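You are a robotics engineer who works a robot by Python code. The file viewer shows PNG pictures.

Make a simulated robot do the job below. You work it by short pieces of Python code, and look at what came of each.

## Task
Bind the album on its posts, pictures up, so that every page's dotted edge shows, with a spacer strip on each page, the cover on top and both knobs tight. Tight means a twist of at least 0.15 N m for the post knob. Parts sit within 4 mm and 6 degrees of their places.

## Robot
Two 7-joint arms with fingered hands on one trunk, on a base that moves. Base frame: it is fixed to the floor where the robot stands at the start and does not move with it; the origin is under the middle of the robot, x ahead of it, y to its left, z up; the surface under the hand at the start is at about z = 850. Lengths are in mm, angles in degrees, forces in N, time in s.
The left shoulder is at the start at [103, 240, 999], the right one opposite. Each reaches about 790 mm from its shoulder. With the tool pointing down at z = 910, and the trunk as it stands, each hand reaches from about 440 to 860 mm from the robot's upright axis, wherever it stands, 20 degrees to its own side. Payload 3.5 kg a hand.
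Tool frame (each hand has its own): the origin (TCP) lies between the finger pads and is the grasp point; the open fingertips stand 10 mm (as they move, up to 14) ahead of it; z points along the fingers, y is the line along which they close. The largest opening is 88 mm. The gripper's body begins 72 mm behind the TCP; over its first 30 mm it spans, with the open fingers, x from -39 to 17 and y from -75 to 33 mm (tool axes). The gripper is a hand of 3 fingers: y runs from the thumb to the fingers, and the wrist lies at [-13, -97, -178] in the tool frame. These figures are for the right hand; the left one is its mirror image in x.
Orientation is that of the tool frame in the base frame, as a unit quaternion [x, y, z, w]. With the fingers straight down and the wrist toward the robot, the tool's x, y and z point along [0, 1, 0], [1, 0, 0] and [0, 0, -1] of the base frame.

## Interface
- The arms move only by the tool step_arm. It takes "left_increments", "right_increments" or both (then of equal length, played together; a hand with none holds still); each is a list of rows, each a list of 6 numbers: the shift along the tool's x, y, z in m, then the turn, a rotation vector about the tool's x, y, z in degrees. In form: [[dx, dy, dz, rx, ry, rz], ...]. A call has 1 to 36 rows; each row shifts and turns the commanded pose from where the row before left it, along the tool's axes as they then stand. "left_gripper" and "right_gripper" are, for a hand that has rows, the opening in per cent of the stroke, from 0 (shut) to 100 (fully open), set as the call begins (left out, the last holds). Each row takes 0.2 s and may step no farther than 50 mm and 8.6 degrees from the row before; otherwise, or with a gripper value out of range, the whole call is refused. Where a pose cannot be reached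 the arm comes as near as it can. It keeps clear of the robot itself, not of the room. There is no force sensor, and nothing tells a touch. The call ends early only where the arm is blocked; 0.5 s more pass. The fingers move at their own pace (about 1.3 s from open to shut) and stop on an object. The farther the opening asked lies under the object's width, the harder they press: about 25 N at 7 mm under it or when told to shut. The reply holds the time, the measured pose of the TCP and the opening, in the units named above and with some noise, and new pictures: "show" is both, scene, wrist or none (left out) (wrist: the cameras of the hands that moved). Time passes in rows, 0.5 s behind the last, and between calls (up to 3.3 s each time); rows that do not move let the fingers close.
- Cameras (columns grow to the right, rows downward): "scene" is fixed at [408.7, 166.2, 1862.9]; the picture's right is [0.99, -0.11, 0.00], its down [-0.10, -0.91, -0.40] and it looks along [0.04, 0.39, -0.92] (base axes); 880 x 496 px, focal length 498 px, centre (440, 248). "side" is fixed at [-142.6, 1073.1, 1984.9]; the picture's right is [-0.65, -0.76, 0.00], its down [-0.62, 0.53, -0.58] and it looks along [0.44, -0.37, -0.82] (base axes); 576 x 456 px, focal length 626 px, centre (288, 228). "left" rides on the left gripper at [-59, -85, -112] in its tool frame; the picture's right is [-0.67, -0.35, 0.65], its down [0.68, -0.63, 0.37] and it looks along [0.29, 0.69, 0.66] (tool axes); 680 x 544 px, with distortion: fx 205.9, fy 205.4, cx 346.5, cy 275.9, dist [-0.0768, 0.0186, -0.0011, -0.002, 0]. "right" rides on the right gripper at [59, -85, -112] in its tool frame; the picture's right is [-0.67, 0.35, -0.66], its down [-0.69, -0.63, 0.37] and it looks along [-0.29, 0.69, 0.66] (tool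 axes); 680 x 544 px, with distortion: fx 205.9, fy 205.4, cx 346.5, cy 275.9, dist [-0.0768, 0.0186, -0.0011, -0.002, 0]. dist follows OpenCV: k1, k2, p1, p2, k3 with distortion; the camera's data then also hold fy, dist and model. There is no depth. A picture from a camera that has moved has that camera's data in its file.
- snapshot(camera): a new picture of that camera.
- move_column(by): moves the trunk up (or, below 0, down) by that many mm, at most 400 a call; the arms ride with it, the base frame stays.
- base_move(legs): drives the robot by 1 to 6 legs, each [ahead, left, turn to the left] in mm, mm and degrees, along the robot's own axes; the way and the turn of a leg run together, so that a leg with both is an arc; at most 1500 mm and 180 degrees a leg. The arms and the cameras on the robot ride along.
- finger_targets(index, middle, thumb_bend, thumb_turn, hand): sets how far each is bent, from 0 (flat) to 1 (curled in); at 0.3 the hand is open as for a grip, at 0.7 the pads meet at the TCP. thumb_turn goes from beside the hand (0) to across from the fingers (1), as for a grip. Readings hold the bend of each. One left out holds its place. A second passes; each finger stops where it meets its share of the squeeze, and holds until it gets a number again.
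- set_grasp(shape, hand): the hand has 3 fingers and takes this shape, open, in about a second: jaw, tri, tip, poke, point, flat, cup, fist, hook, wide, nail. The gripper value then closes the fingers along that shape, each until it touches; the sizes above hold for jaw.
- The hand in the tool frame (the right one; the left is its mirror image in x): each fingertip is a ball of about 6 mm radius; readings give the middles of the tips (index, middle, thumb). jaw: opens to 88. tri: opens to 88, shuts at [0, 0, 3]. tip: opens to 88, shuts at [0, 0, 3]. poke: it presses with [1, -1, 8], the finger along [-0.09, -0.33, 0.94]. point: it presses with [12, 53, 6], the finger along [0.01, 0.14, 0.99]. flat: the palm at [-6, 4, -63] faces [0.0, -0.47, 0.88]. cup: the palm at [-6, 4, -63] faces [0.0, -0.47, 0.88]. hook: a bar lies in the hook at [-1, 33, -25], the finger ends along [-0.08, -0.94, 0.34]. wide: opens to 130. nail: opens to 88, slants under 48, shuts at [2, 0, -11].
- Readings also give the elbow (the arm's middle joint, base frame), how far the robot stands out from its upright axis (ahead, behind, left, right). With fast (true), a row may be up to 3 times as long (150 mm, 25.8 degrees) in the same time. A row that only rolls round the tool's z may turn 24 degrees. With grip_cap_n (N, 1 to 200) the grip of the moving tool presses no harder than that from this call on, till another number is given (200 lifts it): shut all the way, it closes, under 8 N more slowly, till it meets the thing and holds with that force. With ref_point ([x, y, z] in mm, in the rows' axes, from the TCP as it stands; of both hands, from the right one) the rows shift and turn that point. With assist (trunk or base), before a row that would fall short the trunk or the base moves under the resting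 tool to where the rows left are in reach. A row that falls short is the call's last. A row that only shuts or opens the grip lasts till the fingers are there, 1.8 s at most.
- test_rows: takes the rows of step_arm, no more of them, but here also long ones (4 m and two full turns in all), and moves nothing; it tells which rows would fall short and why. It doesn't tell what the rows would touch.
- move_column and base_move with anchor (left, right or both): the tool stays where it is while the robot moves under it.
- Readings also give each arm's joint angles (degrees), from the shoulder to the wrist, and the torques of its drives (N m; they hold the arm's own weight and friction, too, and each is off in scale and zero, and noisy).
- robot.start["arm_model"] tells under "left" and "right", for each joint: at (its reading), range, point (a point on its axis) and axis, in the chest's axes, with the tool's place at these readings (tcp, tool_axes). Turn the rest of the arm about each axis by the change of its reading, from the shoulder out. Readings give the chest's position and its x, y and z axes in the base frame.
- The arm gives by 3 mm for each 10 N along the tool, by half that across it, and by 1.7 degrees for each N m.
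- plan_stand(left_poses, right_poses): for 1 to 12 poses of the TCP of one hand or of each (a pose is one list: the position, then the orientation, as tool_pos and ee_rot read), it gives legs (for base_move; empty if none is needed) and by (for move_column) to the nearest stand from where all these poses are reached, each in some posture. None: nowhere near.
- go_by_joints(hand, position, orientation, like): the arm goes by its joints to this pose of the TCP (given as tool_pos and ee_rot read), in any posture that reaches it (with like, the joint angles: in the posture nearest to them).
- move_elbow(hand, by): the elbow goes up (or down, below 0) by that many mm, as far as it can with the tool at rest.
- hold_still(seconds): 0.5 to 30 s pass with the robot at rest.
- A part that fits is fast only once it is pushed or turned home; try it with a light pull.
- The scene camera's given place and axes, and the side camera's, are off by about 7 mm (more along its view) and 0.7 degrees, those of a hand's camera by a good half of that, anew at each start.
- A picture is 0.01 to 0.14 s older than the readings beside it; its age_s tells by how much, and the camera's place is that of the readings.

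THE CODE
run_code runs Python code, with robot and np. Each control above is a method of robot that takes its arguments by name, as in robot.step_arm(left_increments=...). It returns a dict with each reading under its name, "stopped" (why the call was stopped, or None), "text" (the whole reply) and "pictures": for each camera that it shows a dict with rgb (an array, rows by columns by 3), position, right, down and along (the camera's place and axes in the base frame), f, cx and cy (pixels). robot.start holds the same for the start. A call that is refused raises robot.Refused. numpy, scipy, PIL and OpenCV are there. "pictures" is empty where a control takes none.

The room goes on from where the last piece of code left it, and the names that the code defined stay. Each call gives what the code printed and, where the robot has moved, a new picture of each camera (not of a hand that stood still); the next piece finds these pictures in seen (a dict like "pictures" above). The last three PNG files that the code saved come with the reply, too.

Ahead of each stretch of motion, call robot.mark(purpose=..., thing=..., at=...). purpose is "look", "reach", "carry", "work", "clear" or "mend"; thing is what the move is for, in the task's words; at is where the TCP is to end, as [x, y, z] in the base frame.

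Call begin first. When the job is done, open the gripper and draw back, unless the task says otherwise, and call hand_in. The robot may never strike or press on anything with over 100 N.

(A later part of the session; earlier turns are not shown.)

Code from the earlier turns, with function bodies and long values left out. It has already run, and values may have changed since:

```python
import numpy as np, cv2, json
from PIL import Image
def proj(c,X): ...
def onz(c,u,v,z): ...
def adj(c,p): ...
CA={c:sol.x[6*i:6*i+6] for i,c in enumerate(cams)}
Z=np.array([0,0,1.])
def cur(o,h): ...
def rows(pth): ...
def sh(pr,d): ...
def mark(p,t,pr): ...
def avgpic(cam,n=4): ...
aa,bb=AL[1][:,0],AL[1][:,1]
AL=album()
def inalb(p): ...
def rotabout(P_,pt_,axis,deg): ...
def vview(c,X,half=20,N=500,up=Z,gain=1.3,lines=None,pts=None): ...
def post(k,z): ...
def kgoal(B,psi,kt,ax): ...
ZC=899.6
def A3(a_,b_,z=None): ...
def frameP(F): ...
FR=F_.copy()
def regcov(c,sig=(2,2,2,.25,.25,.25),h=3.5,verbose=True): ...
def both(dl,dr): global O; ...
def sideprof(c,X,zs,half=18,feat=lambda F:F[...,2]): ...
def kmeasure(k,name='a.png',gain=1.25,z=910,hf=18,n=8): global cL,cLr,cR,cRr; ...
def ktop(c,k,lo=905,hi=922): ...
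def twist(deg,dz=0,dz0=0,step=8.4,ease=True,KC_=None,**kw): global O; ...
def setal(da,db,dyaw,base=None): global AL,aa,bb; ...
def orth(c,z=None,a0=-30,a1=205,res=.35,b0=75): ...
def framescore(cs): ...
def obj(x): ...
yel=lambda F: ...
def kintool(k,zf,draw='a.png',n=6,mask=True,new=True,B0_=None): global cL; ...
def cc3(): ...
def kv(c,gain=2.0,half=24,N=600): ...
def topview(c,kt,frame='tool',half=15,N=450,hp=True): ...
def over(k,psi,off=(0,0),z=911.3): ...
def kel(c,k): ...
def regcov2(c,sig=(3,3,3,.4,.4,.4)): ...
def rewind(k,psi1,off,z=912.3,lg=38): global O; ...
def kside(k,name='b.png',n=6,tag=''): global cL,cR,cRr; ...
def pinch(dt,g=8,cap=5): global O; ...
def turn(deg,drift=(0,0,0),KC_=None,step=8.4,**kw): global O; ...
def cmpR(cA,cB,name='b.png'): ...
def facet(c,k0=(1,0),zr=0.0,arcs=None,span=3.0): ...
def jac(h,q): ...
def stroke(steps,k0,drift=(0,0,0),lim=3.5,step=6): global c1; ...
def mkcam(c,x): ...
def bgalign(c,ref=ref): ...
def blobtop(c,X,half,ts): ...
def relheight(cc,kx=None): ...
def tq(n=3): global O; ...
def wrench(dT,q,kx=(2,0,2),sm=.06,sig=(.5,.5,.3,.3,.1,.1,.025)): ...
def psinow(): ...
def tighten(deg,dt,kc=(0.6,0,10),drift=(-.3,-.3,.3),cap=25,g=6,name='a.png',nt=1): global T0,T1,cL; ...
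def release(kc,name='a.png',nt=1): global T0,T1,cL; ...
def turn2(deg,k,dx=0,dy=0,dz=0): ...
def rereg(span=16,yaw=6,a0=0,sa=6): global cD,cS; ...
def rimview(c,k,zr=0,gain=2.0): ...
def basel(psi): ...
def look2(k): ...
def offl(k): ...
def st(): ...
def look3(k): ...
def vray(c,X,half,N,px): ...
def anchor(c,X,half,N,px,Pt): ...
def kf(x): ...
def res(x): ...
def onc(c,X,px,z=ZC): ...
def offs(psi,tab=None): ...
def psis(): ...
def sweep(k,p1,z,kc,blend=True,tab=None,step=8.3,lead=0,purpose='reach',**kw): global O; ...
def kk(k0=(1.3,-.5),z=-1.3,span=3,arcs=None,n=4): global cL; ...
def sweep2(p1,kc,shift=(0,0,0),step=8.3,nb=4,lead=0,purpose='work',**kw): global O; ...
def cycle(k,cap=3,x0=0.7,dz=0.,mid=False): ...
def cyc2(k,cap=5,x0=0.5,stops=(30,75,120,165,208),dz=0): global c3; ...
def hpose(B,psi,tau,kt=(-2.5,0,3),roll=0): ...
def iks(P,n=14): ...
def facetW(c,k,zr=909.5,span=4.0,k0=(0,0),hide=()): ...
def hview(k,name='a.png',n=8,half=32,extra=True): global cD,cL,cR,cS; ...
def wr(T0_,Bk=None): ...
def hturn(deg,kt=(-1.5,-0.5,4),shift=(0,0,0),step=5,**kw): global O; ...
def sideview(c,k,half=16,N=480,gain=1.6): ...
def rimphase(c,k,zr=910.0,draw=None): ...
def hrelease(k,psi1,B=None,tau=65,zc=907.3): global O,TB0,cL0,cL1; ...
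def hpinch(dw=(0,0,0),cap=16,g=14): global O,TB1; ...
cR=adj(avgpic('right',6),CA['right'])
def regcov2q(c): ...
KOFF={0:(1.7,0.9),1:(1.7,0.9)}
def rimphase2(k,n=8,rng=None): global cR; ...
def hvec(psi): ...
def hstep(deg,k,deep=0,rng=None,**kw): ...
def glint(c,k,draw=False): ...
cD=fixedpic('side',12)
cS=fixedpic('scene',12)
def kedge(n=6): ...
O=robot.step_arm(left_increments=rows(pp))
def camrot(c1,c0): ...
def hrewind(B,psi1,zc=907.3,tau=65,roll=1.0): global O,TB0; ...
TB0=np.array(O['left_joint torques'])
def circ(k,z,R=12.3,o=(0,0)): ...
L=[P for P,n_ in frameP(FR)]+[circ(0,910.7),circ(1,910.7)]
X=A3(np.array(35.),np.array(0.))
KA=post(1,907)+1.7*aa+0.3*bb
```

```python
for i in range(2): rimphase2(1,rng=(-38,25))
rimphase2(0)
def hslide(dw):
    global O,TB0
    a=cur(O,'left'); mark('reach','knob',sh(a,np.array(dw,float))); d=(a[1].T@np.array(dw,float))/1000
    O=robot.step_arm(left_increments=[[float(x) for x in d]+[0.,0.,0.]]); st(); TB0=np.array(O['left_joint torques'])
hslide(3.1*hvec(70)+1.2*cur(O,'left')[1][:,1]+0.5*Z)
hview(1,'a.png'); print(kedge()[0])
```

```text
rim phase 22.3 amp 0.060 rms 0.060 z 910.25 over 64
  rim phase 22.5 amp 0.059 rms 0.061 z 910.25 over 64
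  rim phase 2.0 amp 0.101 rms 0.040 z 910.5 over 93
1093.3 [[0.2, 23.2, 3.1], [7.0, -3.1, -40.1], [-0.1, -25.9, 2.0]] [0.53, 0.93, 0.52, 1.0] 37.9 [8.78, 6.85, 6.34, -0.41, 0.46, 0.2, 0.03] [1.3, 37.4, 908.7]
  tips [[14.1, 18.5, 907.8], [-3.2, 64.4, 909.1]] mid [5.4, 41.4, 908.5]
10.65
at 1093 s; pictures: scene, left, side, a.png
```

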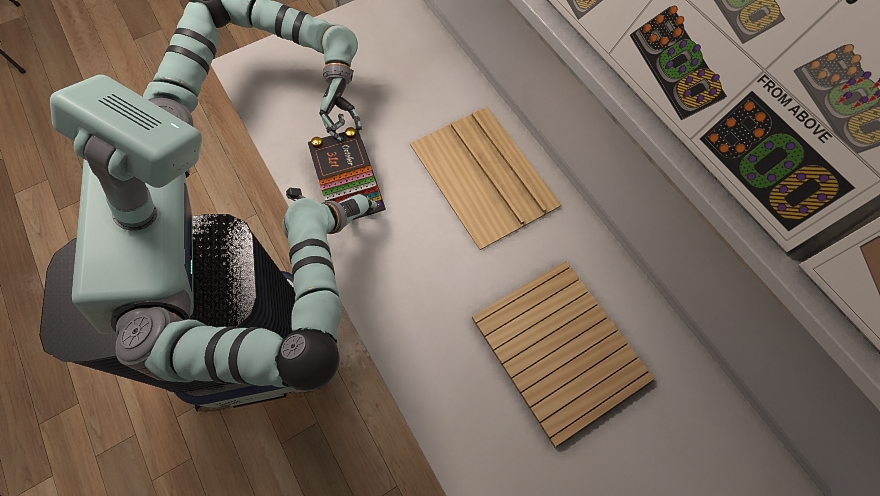

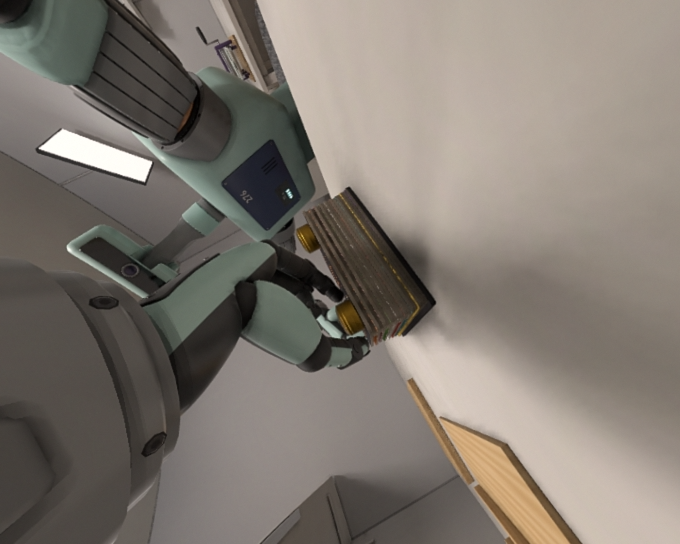

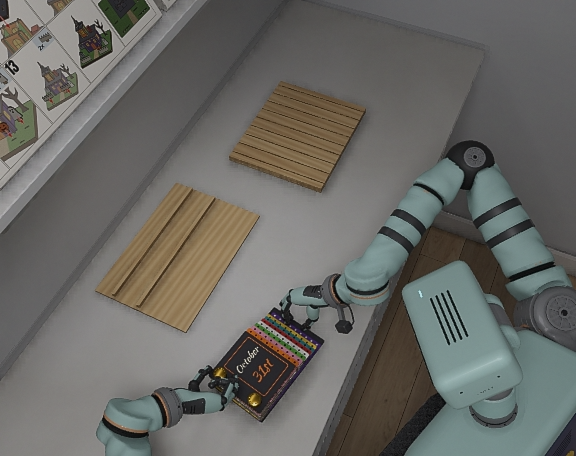

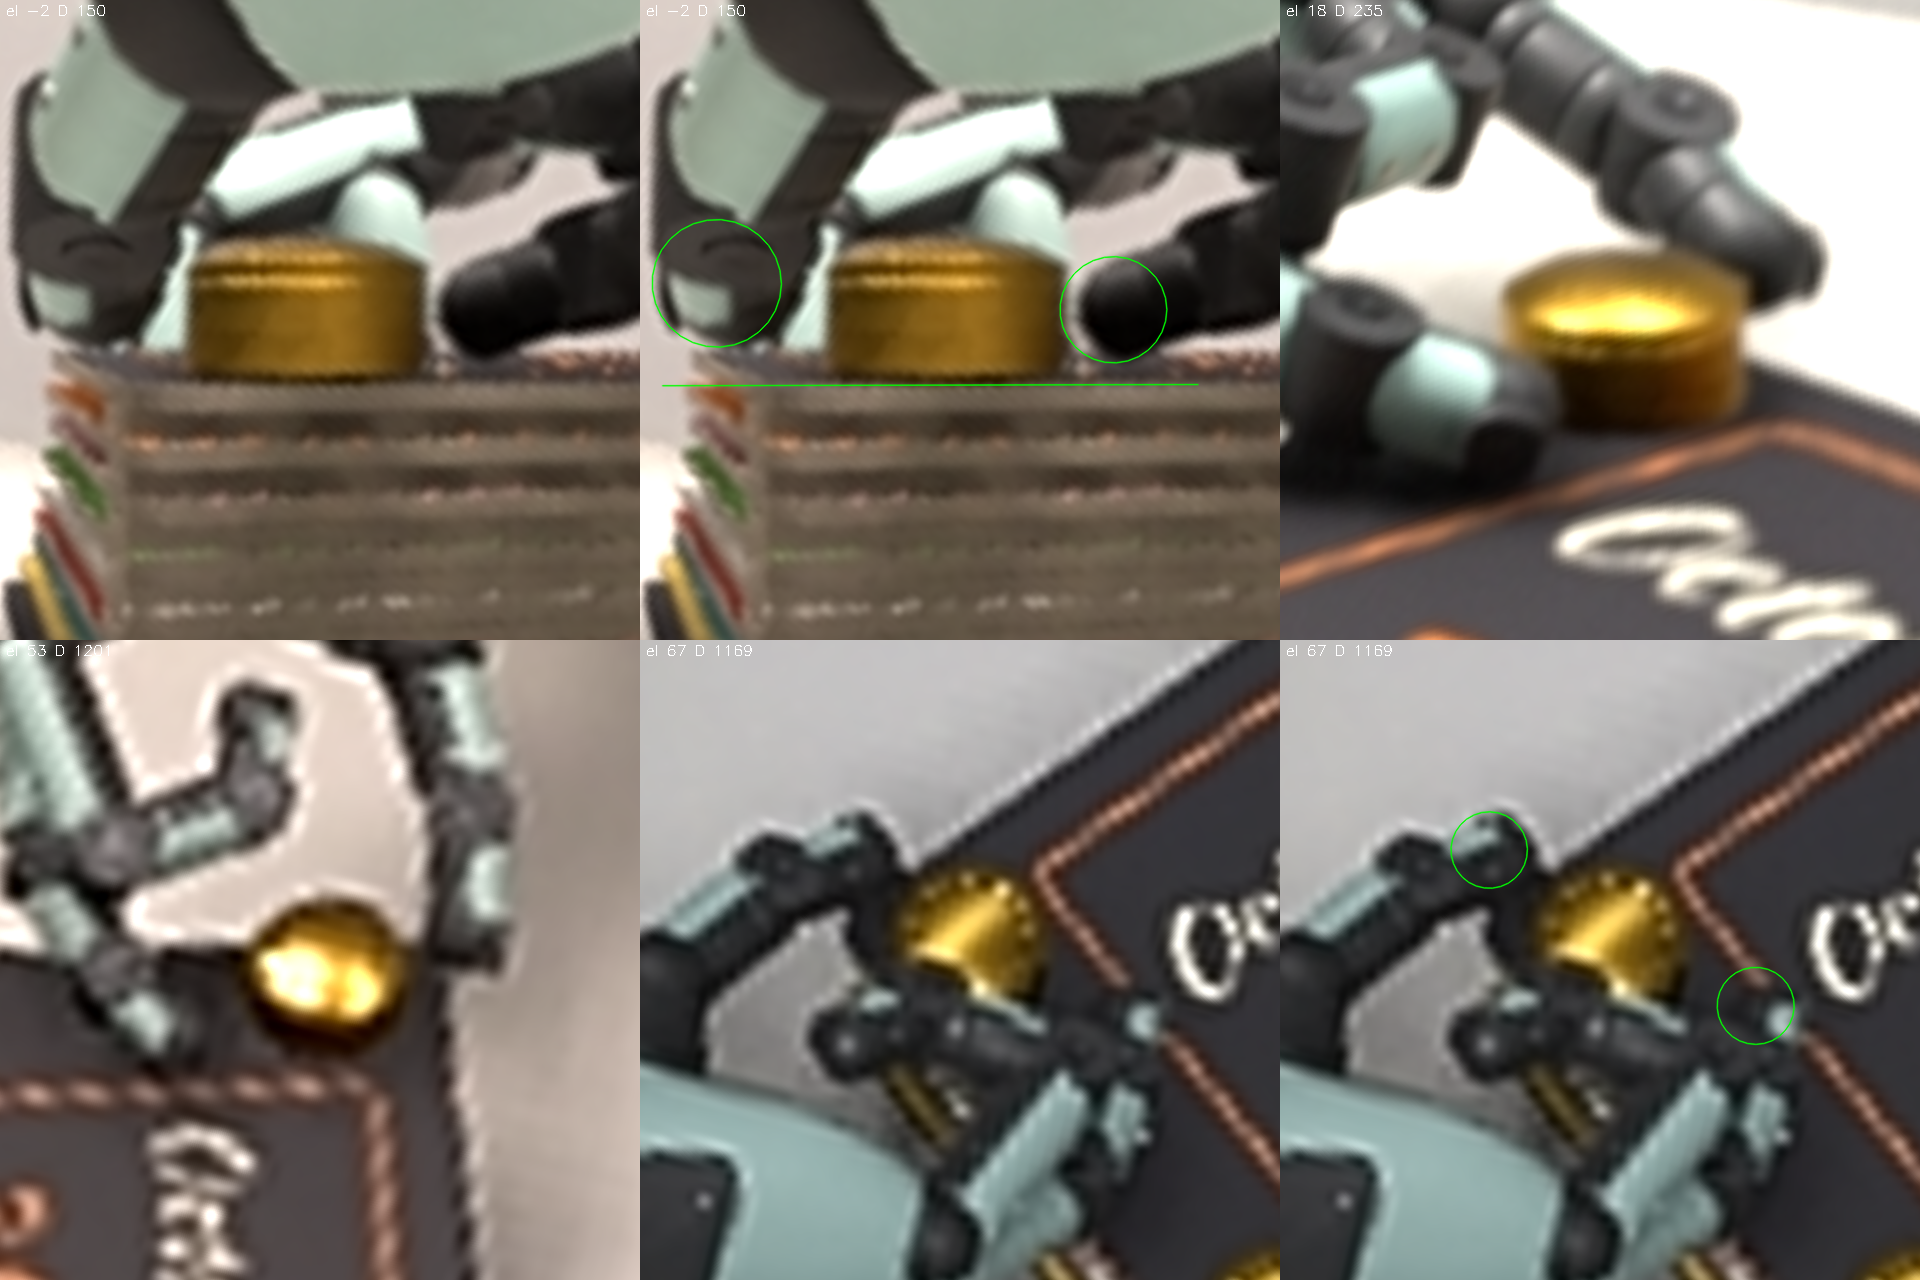

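```python
hslide(-0.8*hvec(70)-0.9*Z)
print(kedge()[0]); ph_open=rimphase2(1,rng=(-38,25))
hpinch((0,0,0),cap=30,g=10)
hview(1,'a.png'); print(kedge()[0])
```

```text
1093.8 [[0.2, 23.2, 3.1], [7.0, -3.1, -40.1], [-0.1, -25.9, 2.0]] [0.53, 0.93, 0.52, 1.0] 37.9 [8.51, 5.84, 6.22, -0.3, 0.44, 0.18, 0.05] [1.7, 37.7, 908.2]
10.8
  rim phase 24.1 amp 0.117 rms 0.039 z 910.0 over 64
1096.1 [[-1.5, 15.0, 3.6], [7.1, -2.8, -41.4], [-0.7, -18.0, 3.8]] [0.61, 0.95, 0.63, 1.0] 13.4 [7.1, 6.71, 4.96, -0.36, -0.18, 0.53, 0.12] [3.7, 40.2, 908.6]
  hand pushes: along -4.6 y 0.4 up -1.8 | cw twist 0.206 dT [-1.41  0.87 -1.26 -0.06 -0.62  0.35  0.07] resid [-0.1  -0.06 -0.08 -0.06  0.01  0.   -0.  ]
  tips [[11.0, 26.9, 905.6], [0.5, 58.2, 906.9]] mid [5.8, 42.6, 906.2]
13.7
at 1096 s; pictures: scene, left, side, a.png
```

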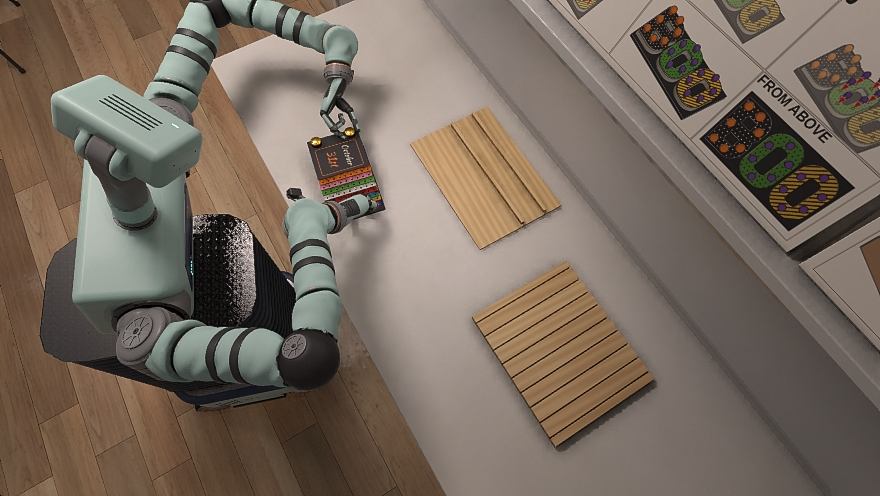

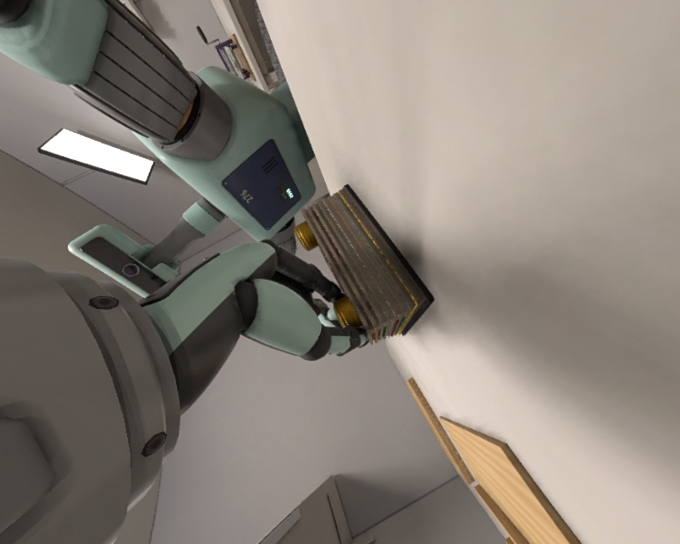

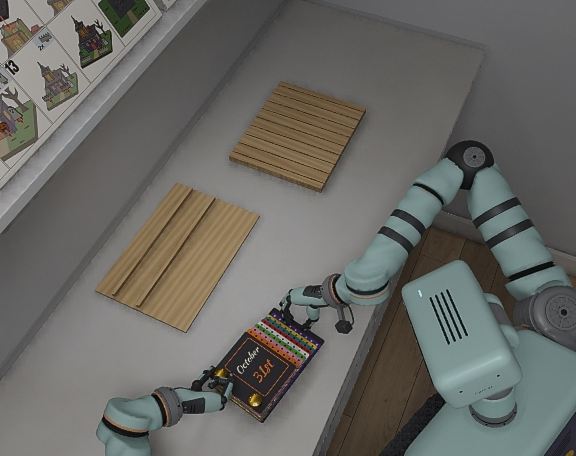

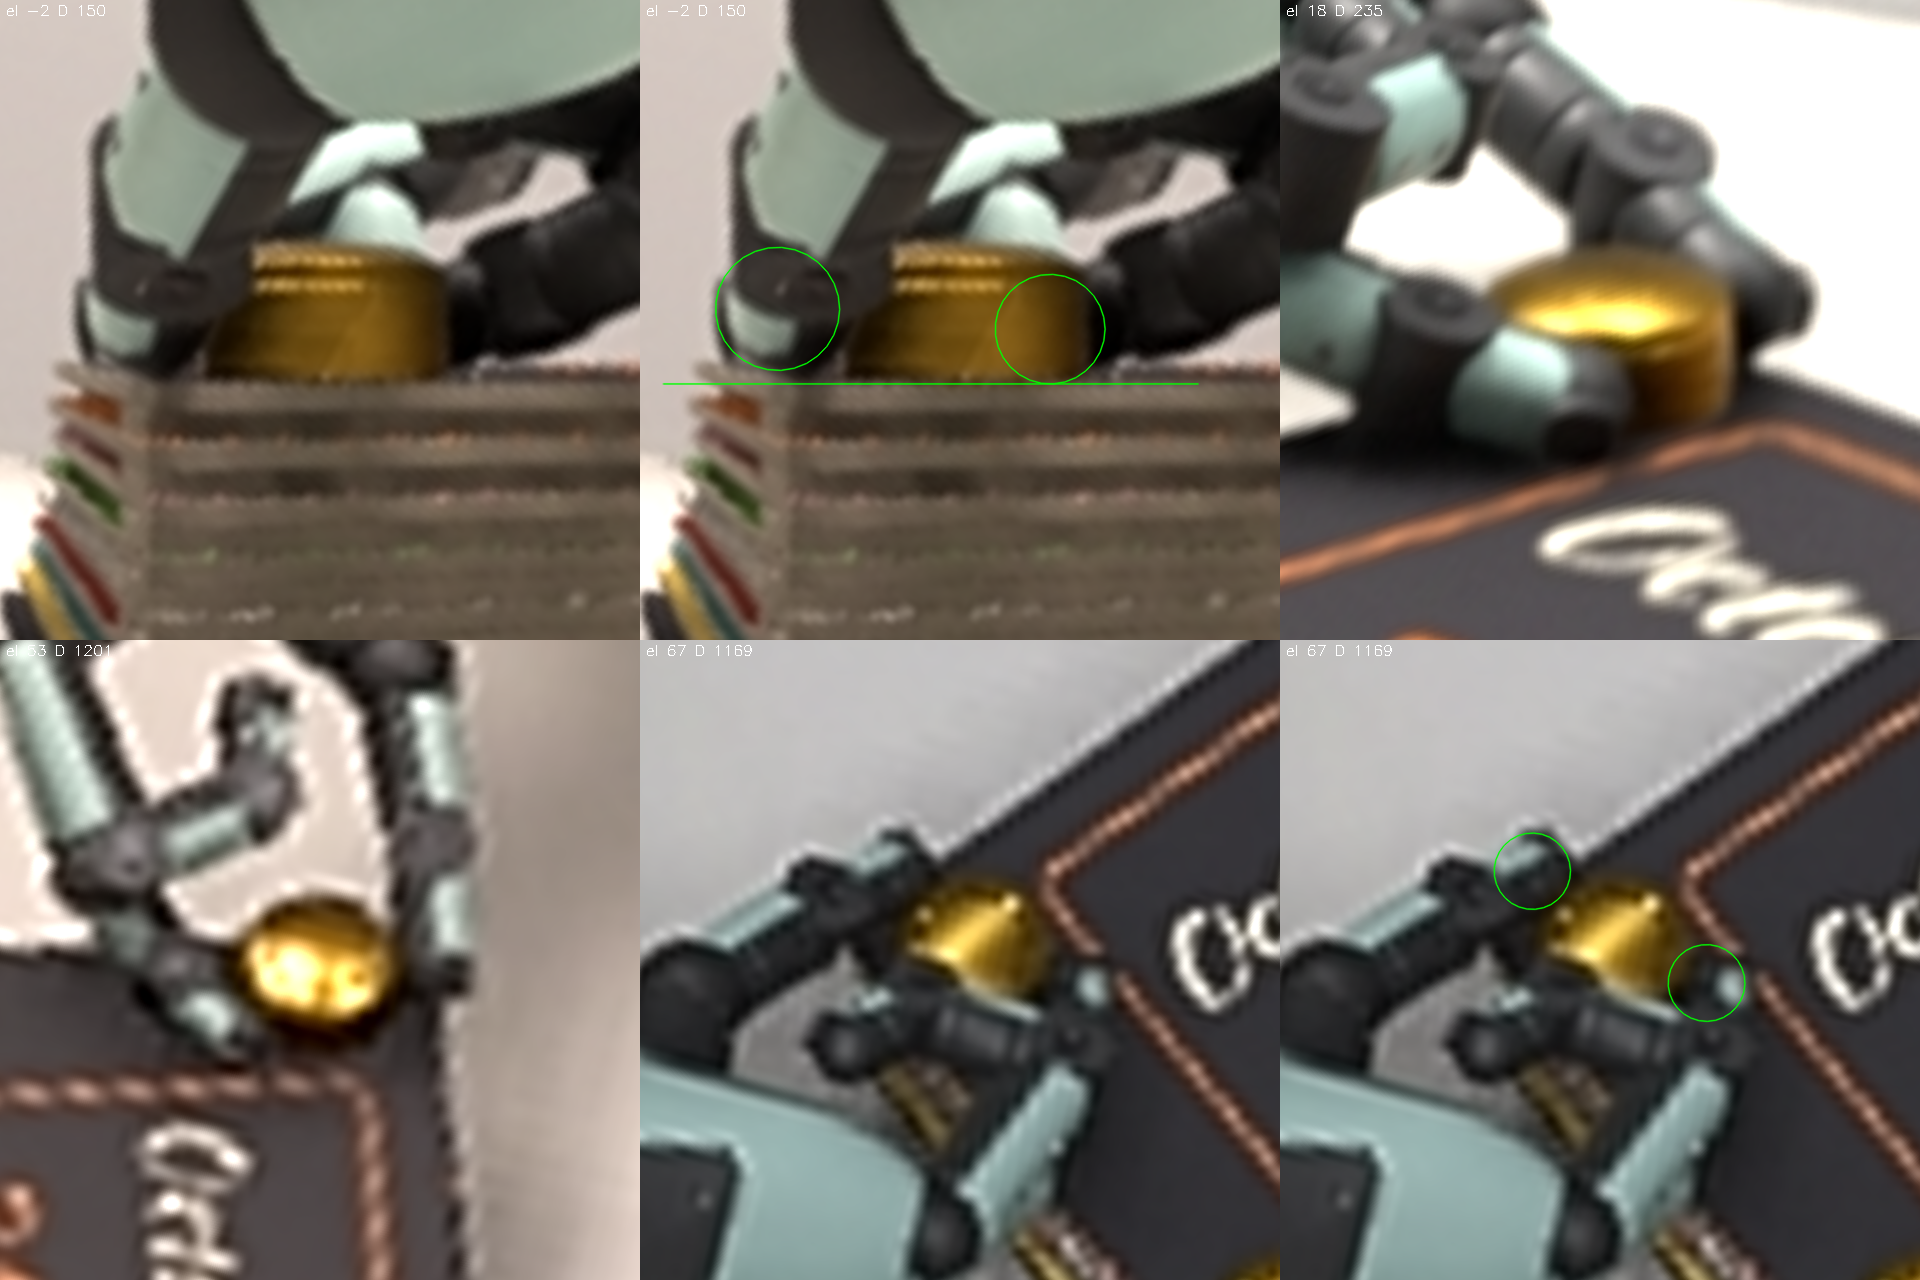

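```python
def albchk():
    c=adj(avgpic('right',3),CA['right']); g=regcov2q(c); 
    d=(c['position']-g['position'])@AL[1]; P=post(1,ZC)+18*aa; px=proj(g,P[None])[0]; q=onz(c,px[0],px[1],ZC); return ((q-P)@AL[1]).round(1)[:2]
def tstep(deg,fw=0,lat=0,deep=5):
    tp=np.array(O['left_fingertips']); p=psinow()+deg/2; y=cur(O,'left')[1][:,1]
    hturn(deg,kt=(tp[0]+tp[2])/2-np.array([.42,0,.9])*deep,shift=fw*hvec(p)+lat*y); tp=np.array(O['left_fingertips']); x=wr(TB0)
    print('  tips apart',np.linalg.norm(tp[0]-tp[2]).round(1),'album',albchk(),'kedge',kedge()[0]); return np.linalg.norm(tp[0]-tp[2]),x[:3]@hvec(psinow())
print(albchk())
tstep(10,fw=1.6,lat=-1.0)
hview(1,'a.png')
```

```text
[ 1.6 -2.9]
None psi 80.0
1097.0 [[-0.7, 14.9, 4.4], [6.0, -1.1, -45.4], [-0.9, -15.8, 3.0]] [0.61, 0.98, 0.63, 1.0] 13.7 [9.16, 6.93, 5.79, -0.28, 0.12, 0.34, 0.13] [4.4, 38.5, 907.1]
  hand pushes: along -2.8 y 0.4 up -0.3 | cw twist -0.006 dT [ 0.65  1.09 -0.43  0.02 -0.32  0.16  0.08] resid [ 1.17  0.23  0.    0.24 -0.05 -0.01  0.01]
  tips apart 30.7 album [ 1.4 -3.9] kedge 15.1
  tips [[11.4, 25.3, 905.3], [4.9, 55.3, 906.2]] mid [8.1, 40.3, 905.7]
at 1097 s; pictures: scene, right, left, side, a.png
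```

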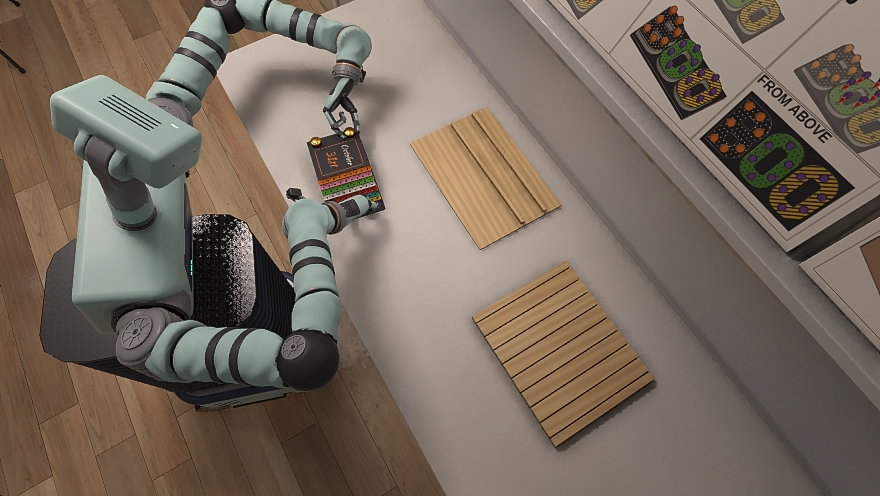

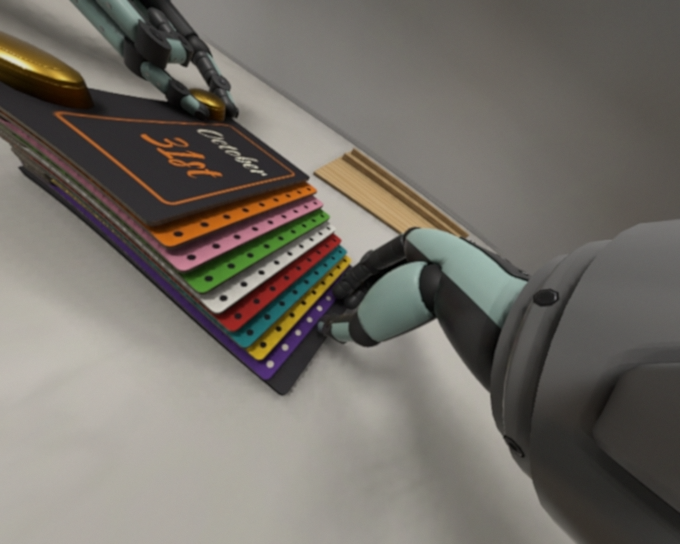

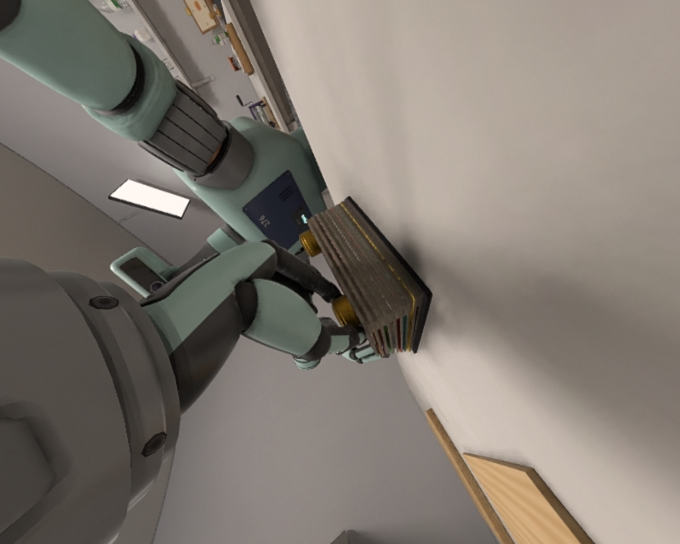

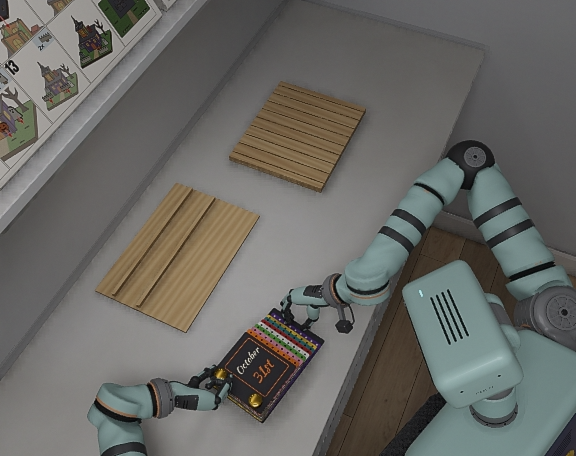

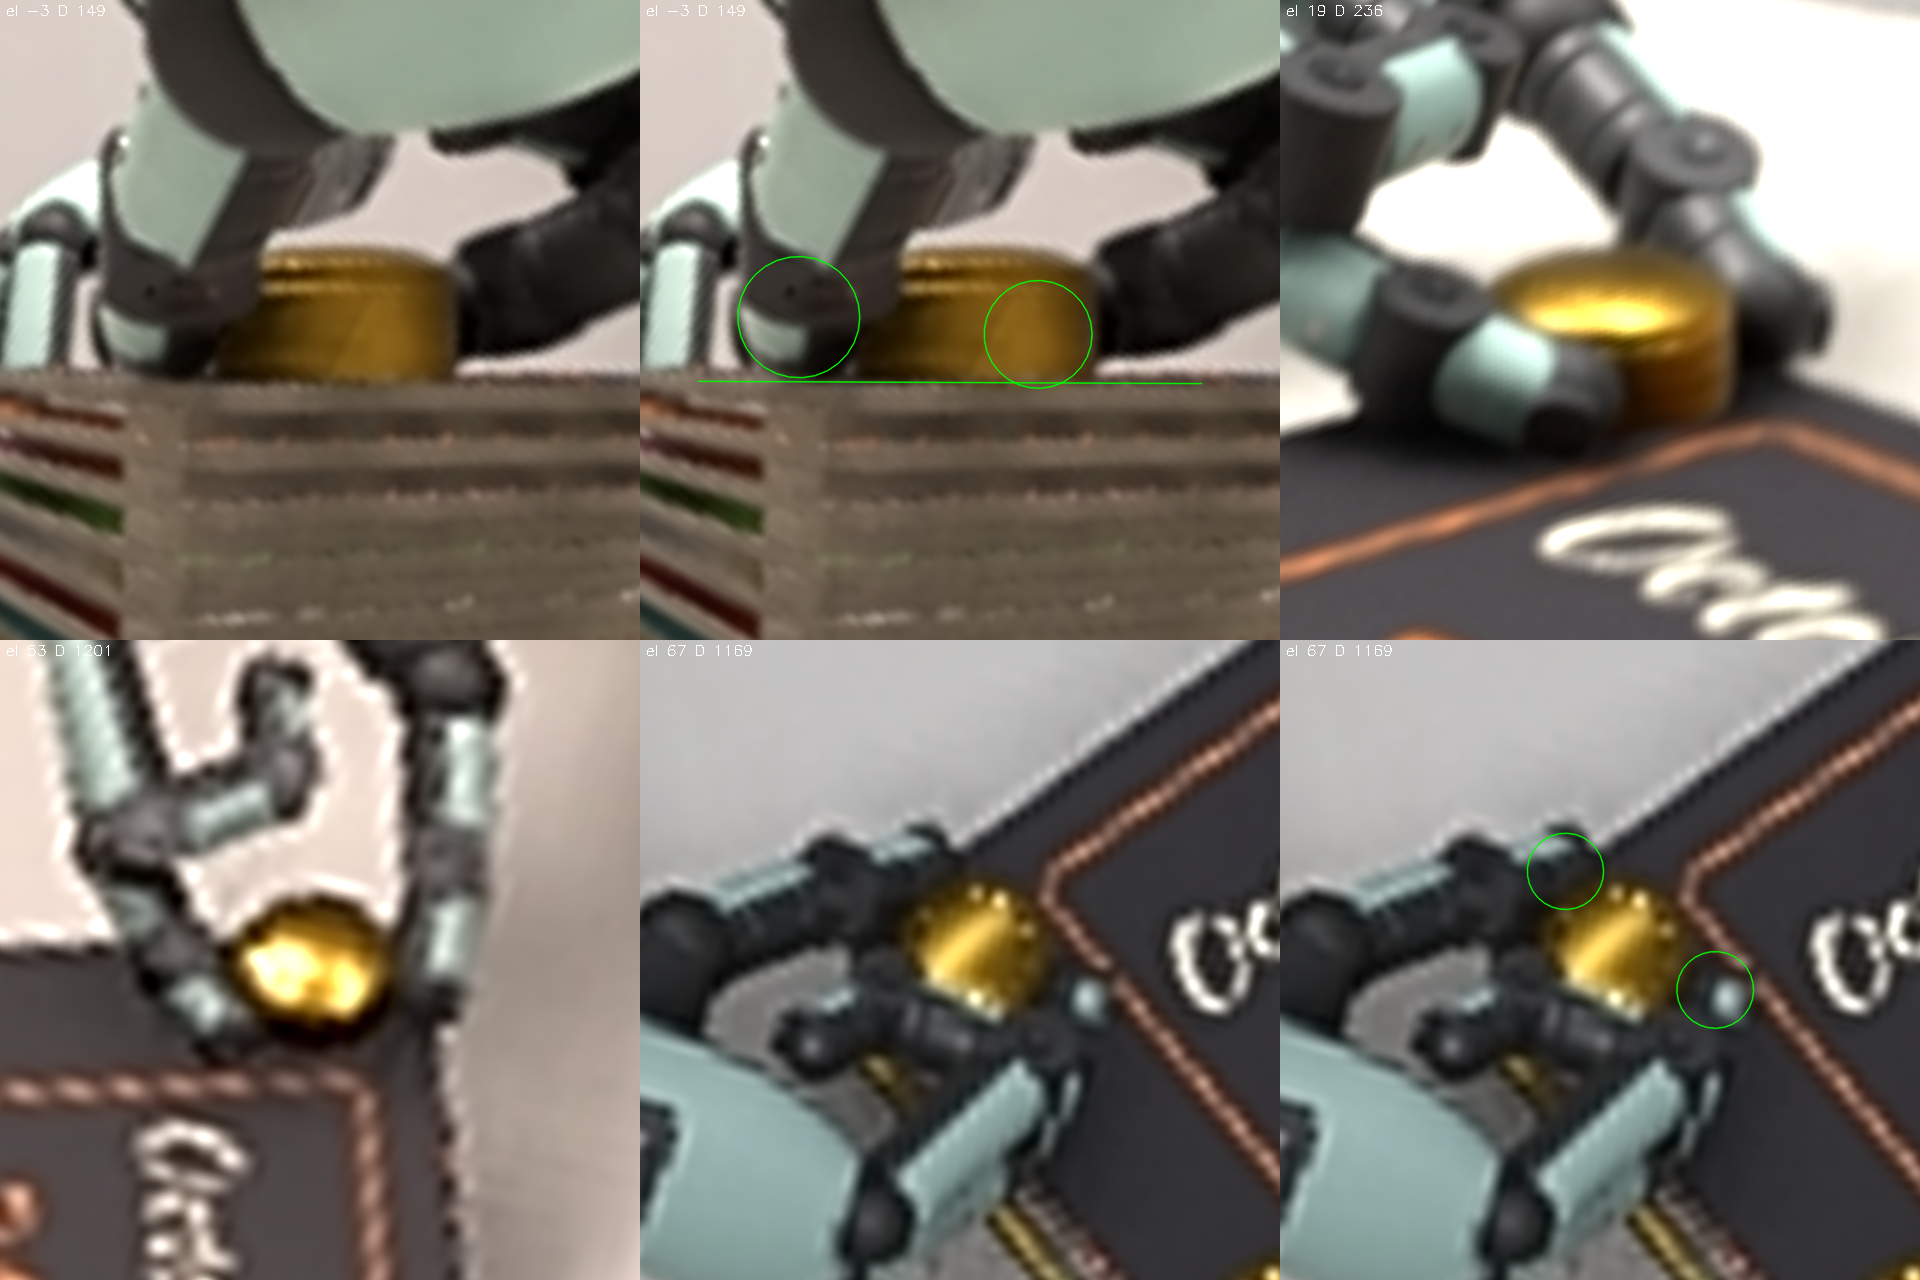

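```python
d,al=tstep(8,fw=0,lat=-0.7,deep=7)
if d>26 and abs(albchk()[1])<8: d,al=tstep(8,fw=-0.5,lat=-0.3,deep=7.5)
hview(1,'a.png')
```

```text
None psi 88.1
1097.9 [[-1.9, 15.0, 3.5], [6.9, -0.2, -46.0], [-1.7, -14.8, 2.8]] [0.61, 0.99, 0.63, 1.0] 13.8 [9.84, 7.67, 5.02, -1.51, -0.57, 0.23, 0.13] [6.1, 38.1, 908.6]
  hand pushes: along -6.9 y -1.6 up -1.1 | cw twist 0.322 dT [ 1.33  1.83 -1.2  -1.21 -1.01  0.05  0.08] resid [ 2.47 -0.39 -0.22  0.04 -0.08  0.02  0.01]
  tips apart 29.8 album [ 0.6 -2.6] kedge 16.7
None psi 96.2
1098.8 [[0.2, 15.2, 3.5], [6.1, -1.3, -48.0], [-0.1, -15.5, 2.7]] [0.61, 1.0, 0.63, 1.0] 13.8 [10.58, 8.85, 5.78, -1.79, -0.19, 0.53, 0.19] [6.4, 39.1, 906.6]
  hand pushes: along -8.9 y -0.4 up 1.9 | cw twist 0.096 dT [ 2.07  3.01 -0.44 -1.49 -0.63  0.35  0.14] resid [ 2.41 -0.37 -0.19  0.12 -0.09  0.01  0.01]
  tips apart 30.7 album [-0.1 -2.3] kedge 17.6
  tips [[9.2, 23.2, 905.7], [11.7, 53.8, 906.4]] mid [10.4, 38.5, 906.1]
at 1099 s; pictures: scene, right, left, side, a.png
```

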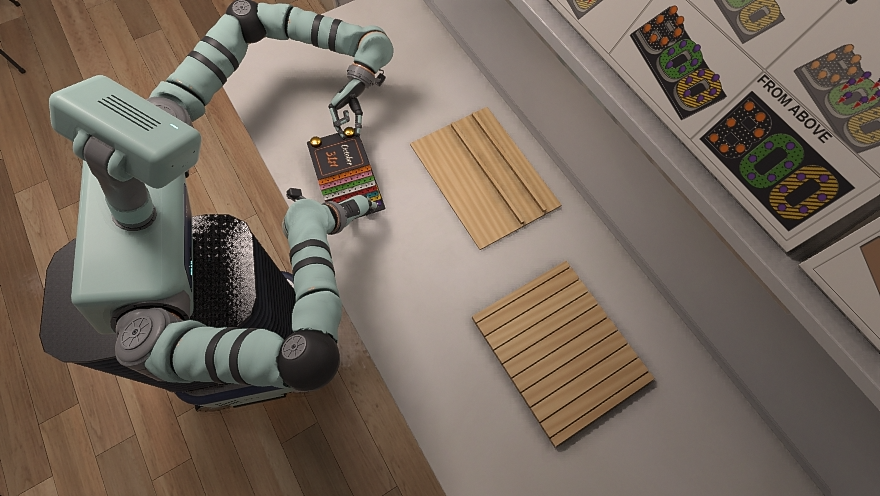

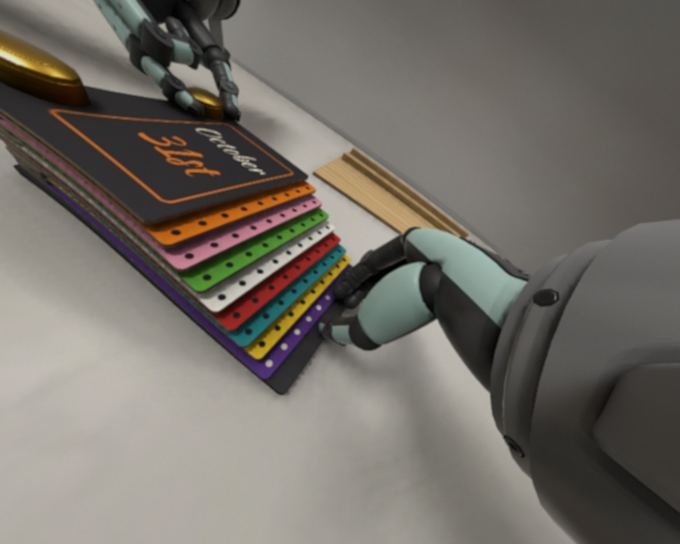

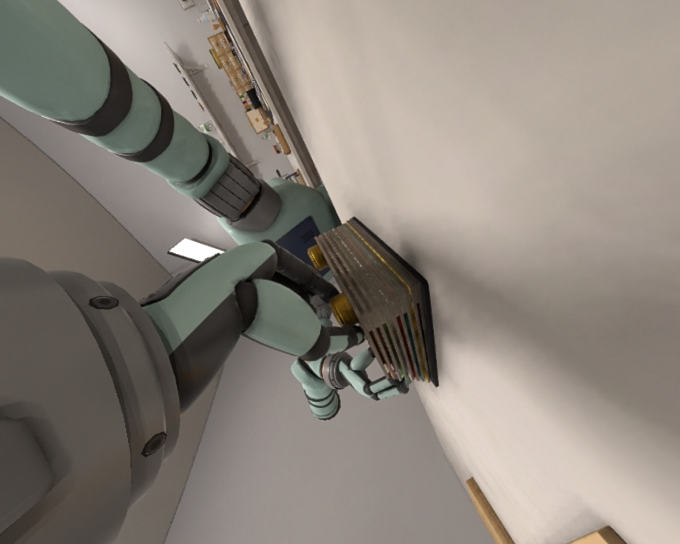

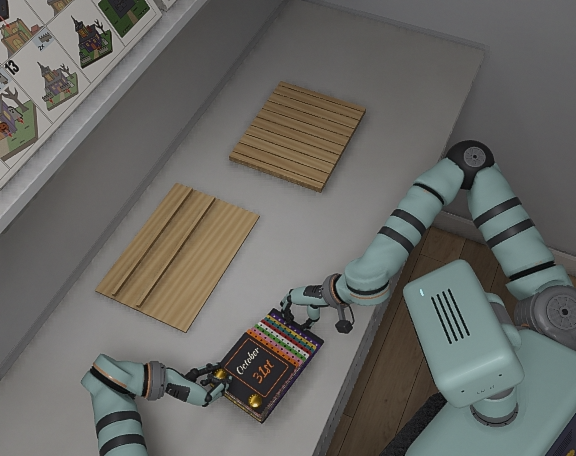

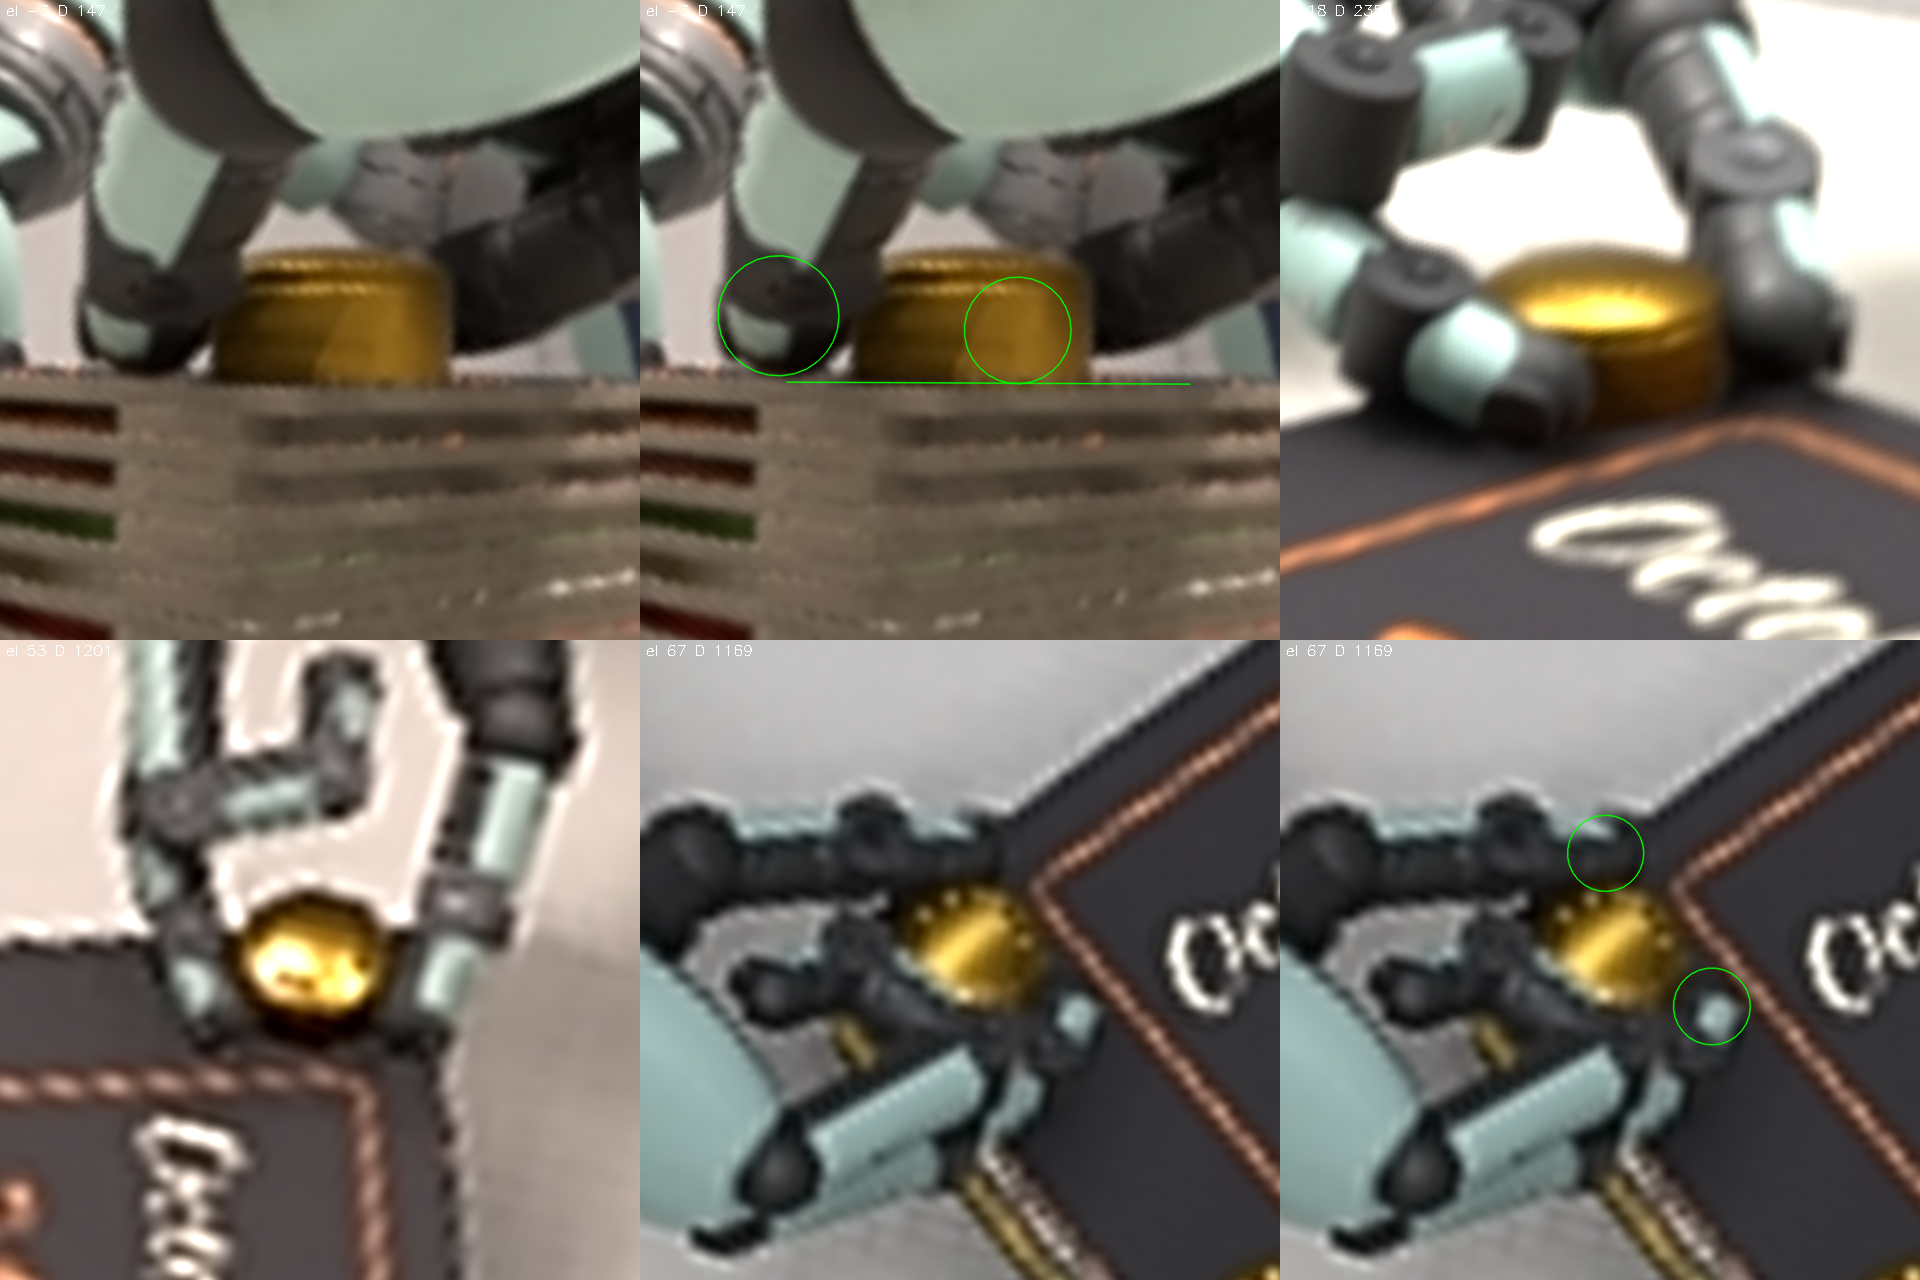

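```python
a=cur(O,'left'); pt=post(1,906)
for dg in (9,13,17):
    pp=[rotabout(a,pt,-Z,dg*j/3) for j in range(4)]; r=robot.test_rows(left_increments=rows(pp)); print(dg,r['text'][:260])
print(O['left_joint angles'])
```

```text
9 every row is in reach
left fingertips at the last pose, as now bent (base frame): [[261.0, 873.0, 906.0], [278.0, 917.0, 934.0], [291.0, 873.0, 907.0]]
13 every row is in reach
left fingertips at the last pose, as now bent (base frame): [[260.0, 874.0, 906.0], [280.0, 917.0, 934.0], [290.0, 872.0, 907.0]]
17 every row is in reach
left fingertips at the last pose, as now bent (base frame): [[260.0, 876.0, 906.0], [283.0, 916.0, 934.0], [289.0, 871.0, 907.0]]
[93.1, 78.0, -75.9, 82.5, -57.7, 122.5, -38.9]
at 1099 s; pictures: scene, side
```

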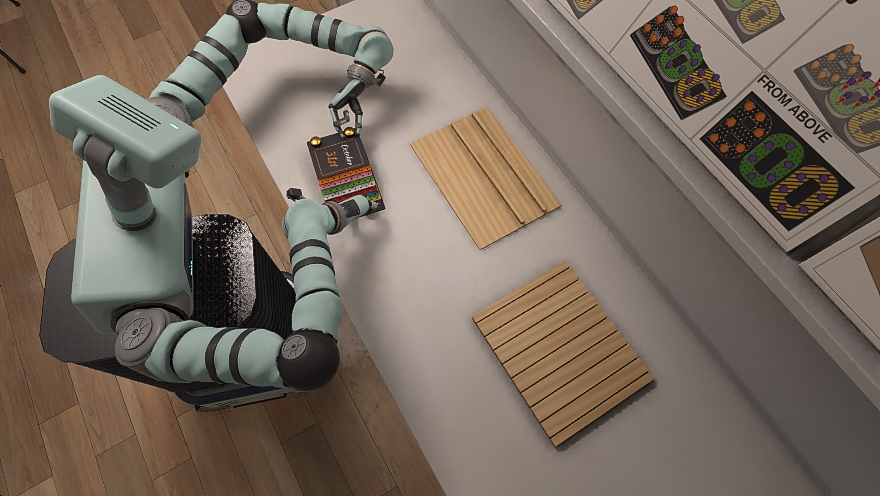

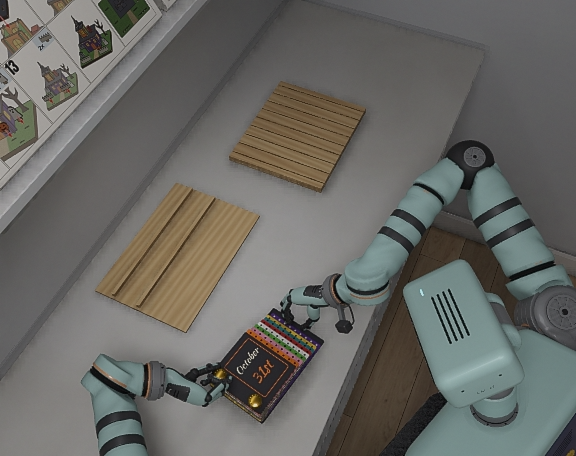

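```python
rimphase2(1,rng=(-25,30))
d,al=tstep(8,fw=-0.6,lat=0,deep=10); rimphase2(1,rng=(-25,30))
if d>26 and abs(albchk()[1])<8: d,al=tstep(8,fw=-0.4,lat=0,deep=10); rimphase2(1,rng=(-25,30))
hview(1,'a.png')
```

```text
rim phase 9.6 amp 0.073 rms 0.037 z 910.0 over 56
None psi 104.3
1099.7 [[-0.4, 7.5, 1.2], [7.1, -1.8, -50.9], [0.1, -7.9, 1.3]] [0.7, 1.0, 0.65, 1.0] 13.2 [12.64, 8.4, 5.96, -1.72, 0.13, 0.75, 0.14] [5.3, 38.3, 906.9]
  hand pushes: along -8.6 y 0.3 up 3.9 | cw twist 0.155 dT [ 4.13  2.56 -0.26 -1.42 -0.31  0.57  0.09] resid [ 3.61 -0.85 -0.61  0.01 -0.11  0.04  0.02]
  tips apart 15.4 album [10.1  0.5] kedge 18.95
  rim phase 14.5 amp 0.252 rms 0.440 z 911.25 over 56
  tips [[4.5, 31.2, 906.0], [8.6, 46.0, 906.8]] mid [6.6, 38.6, 906.4]
at 1100 s; pictures: scene, left, side, a.png
```

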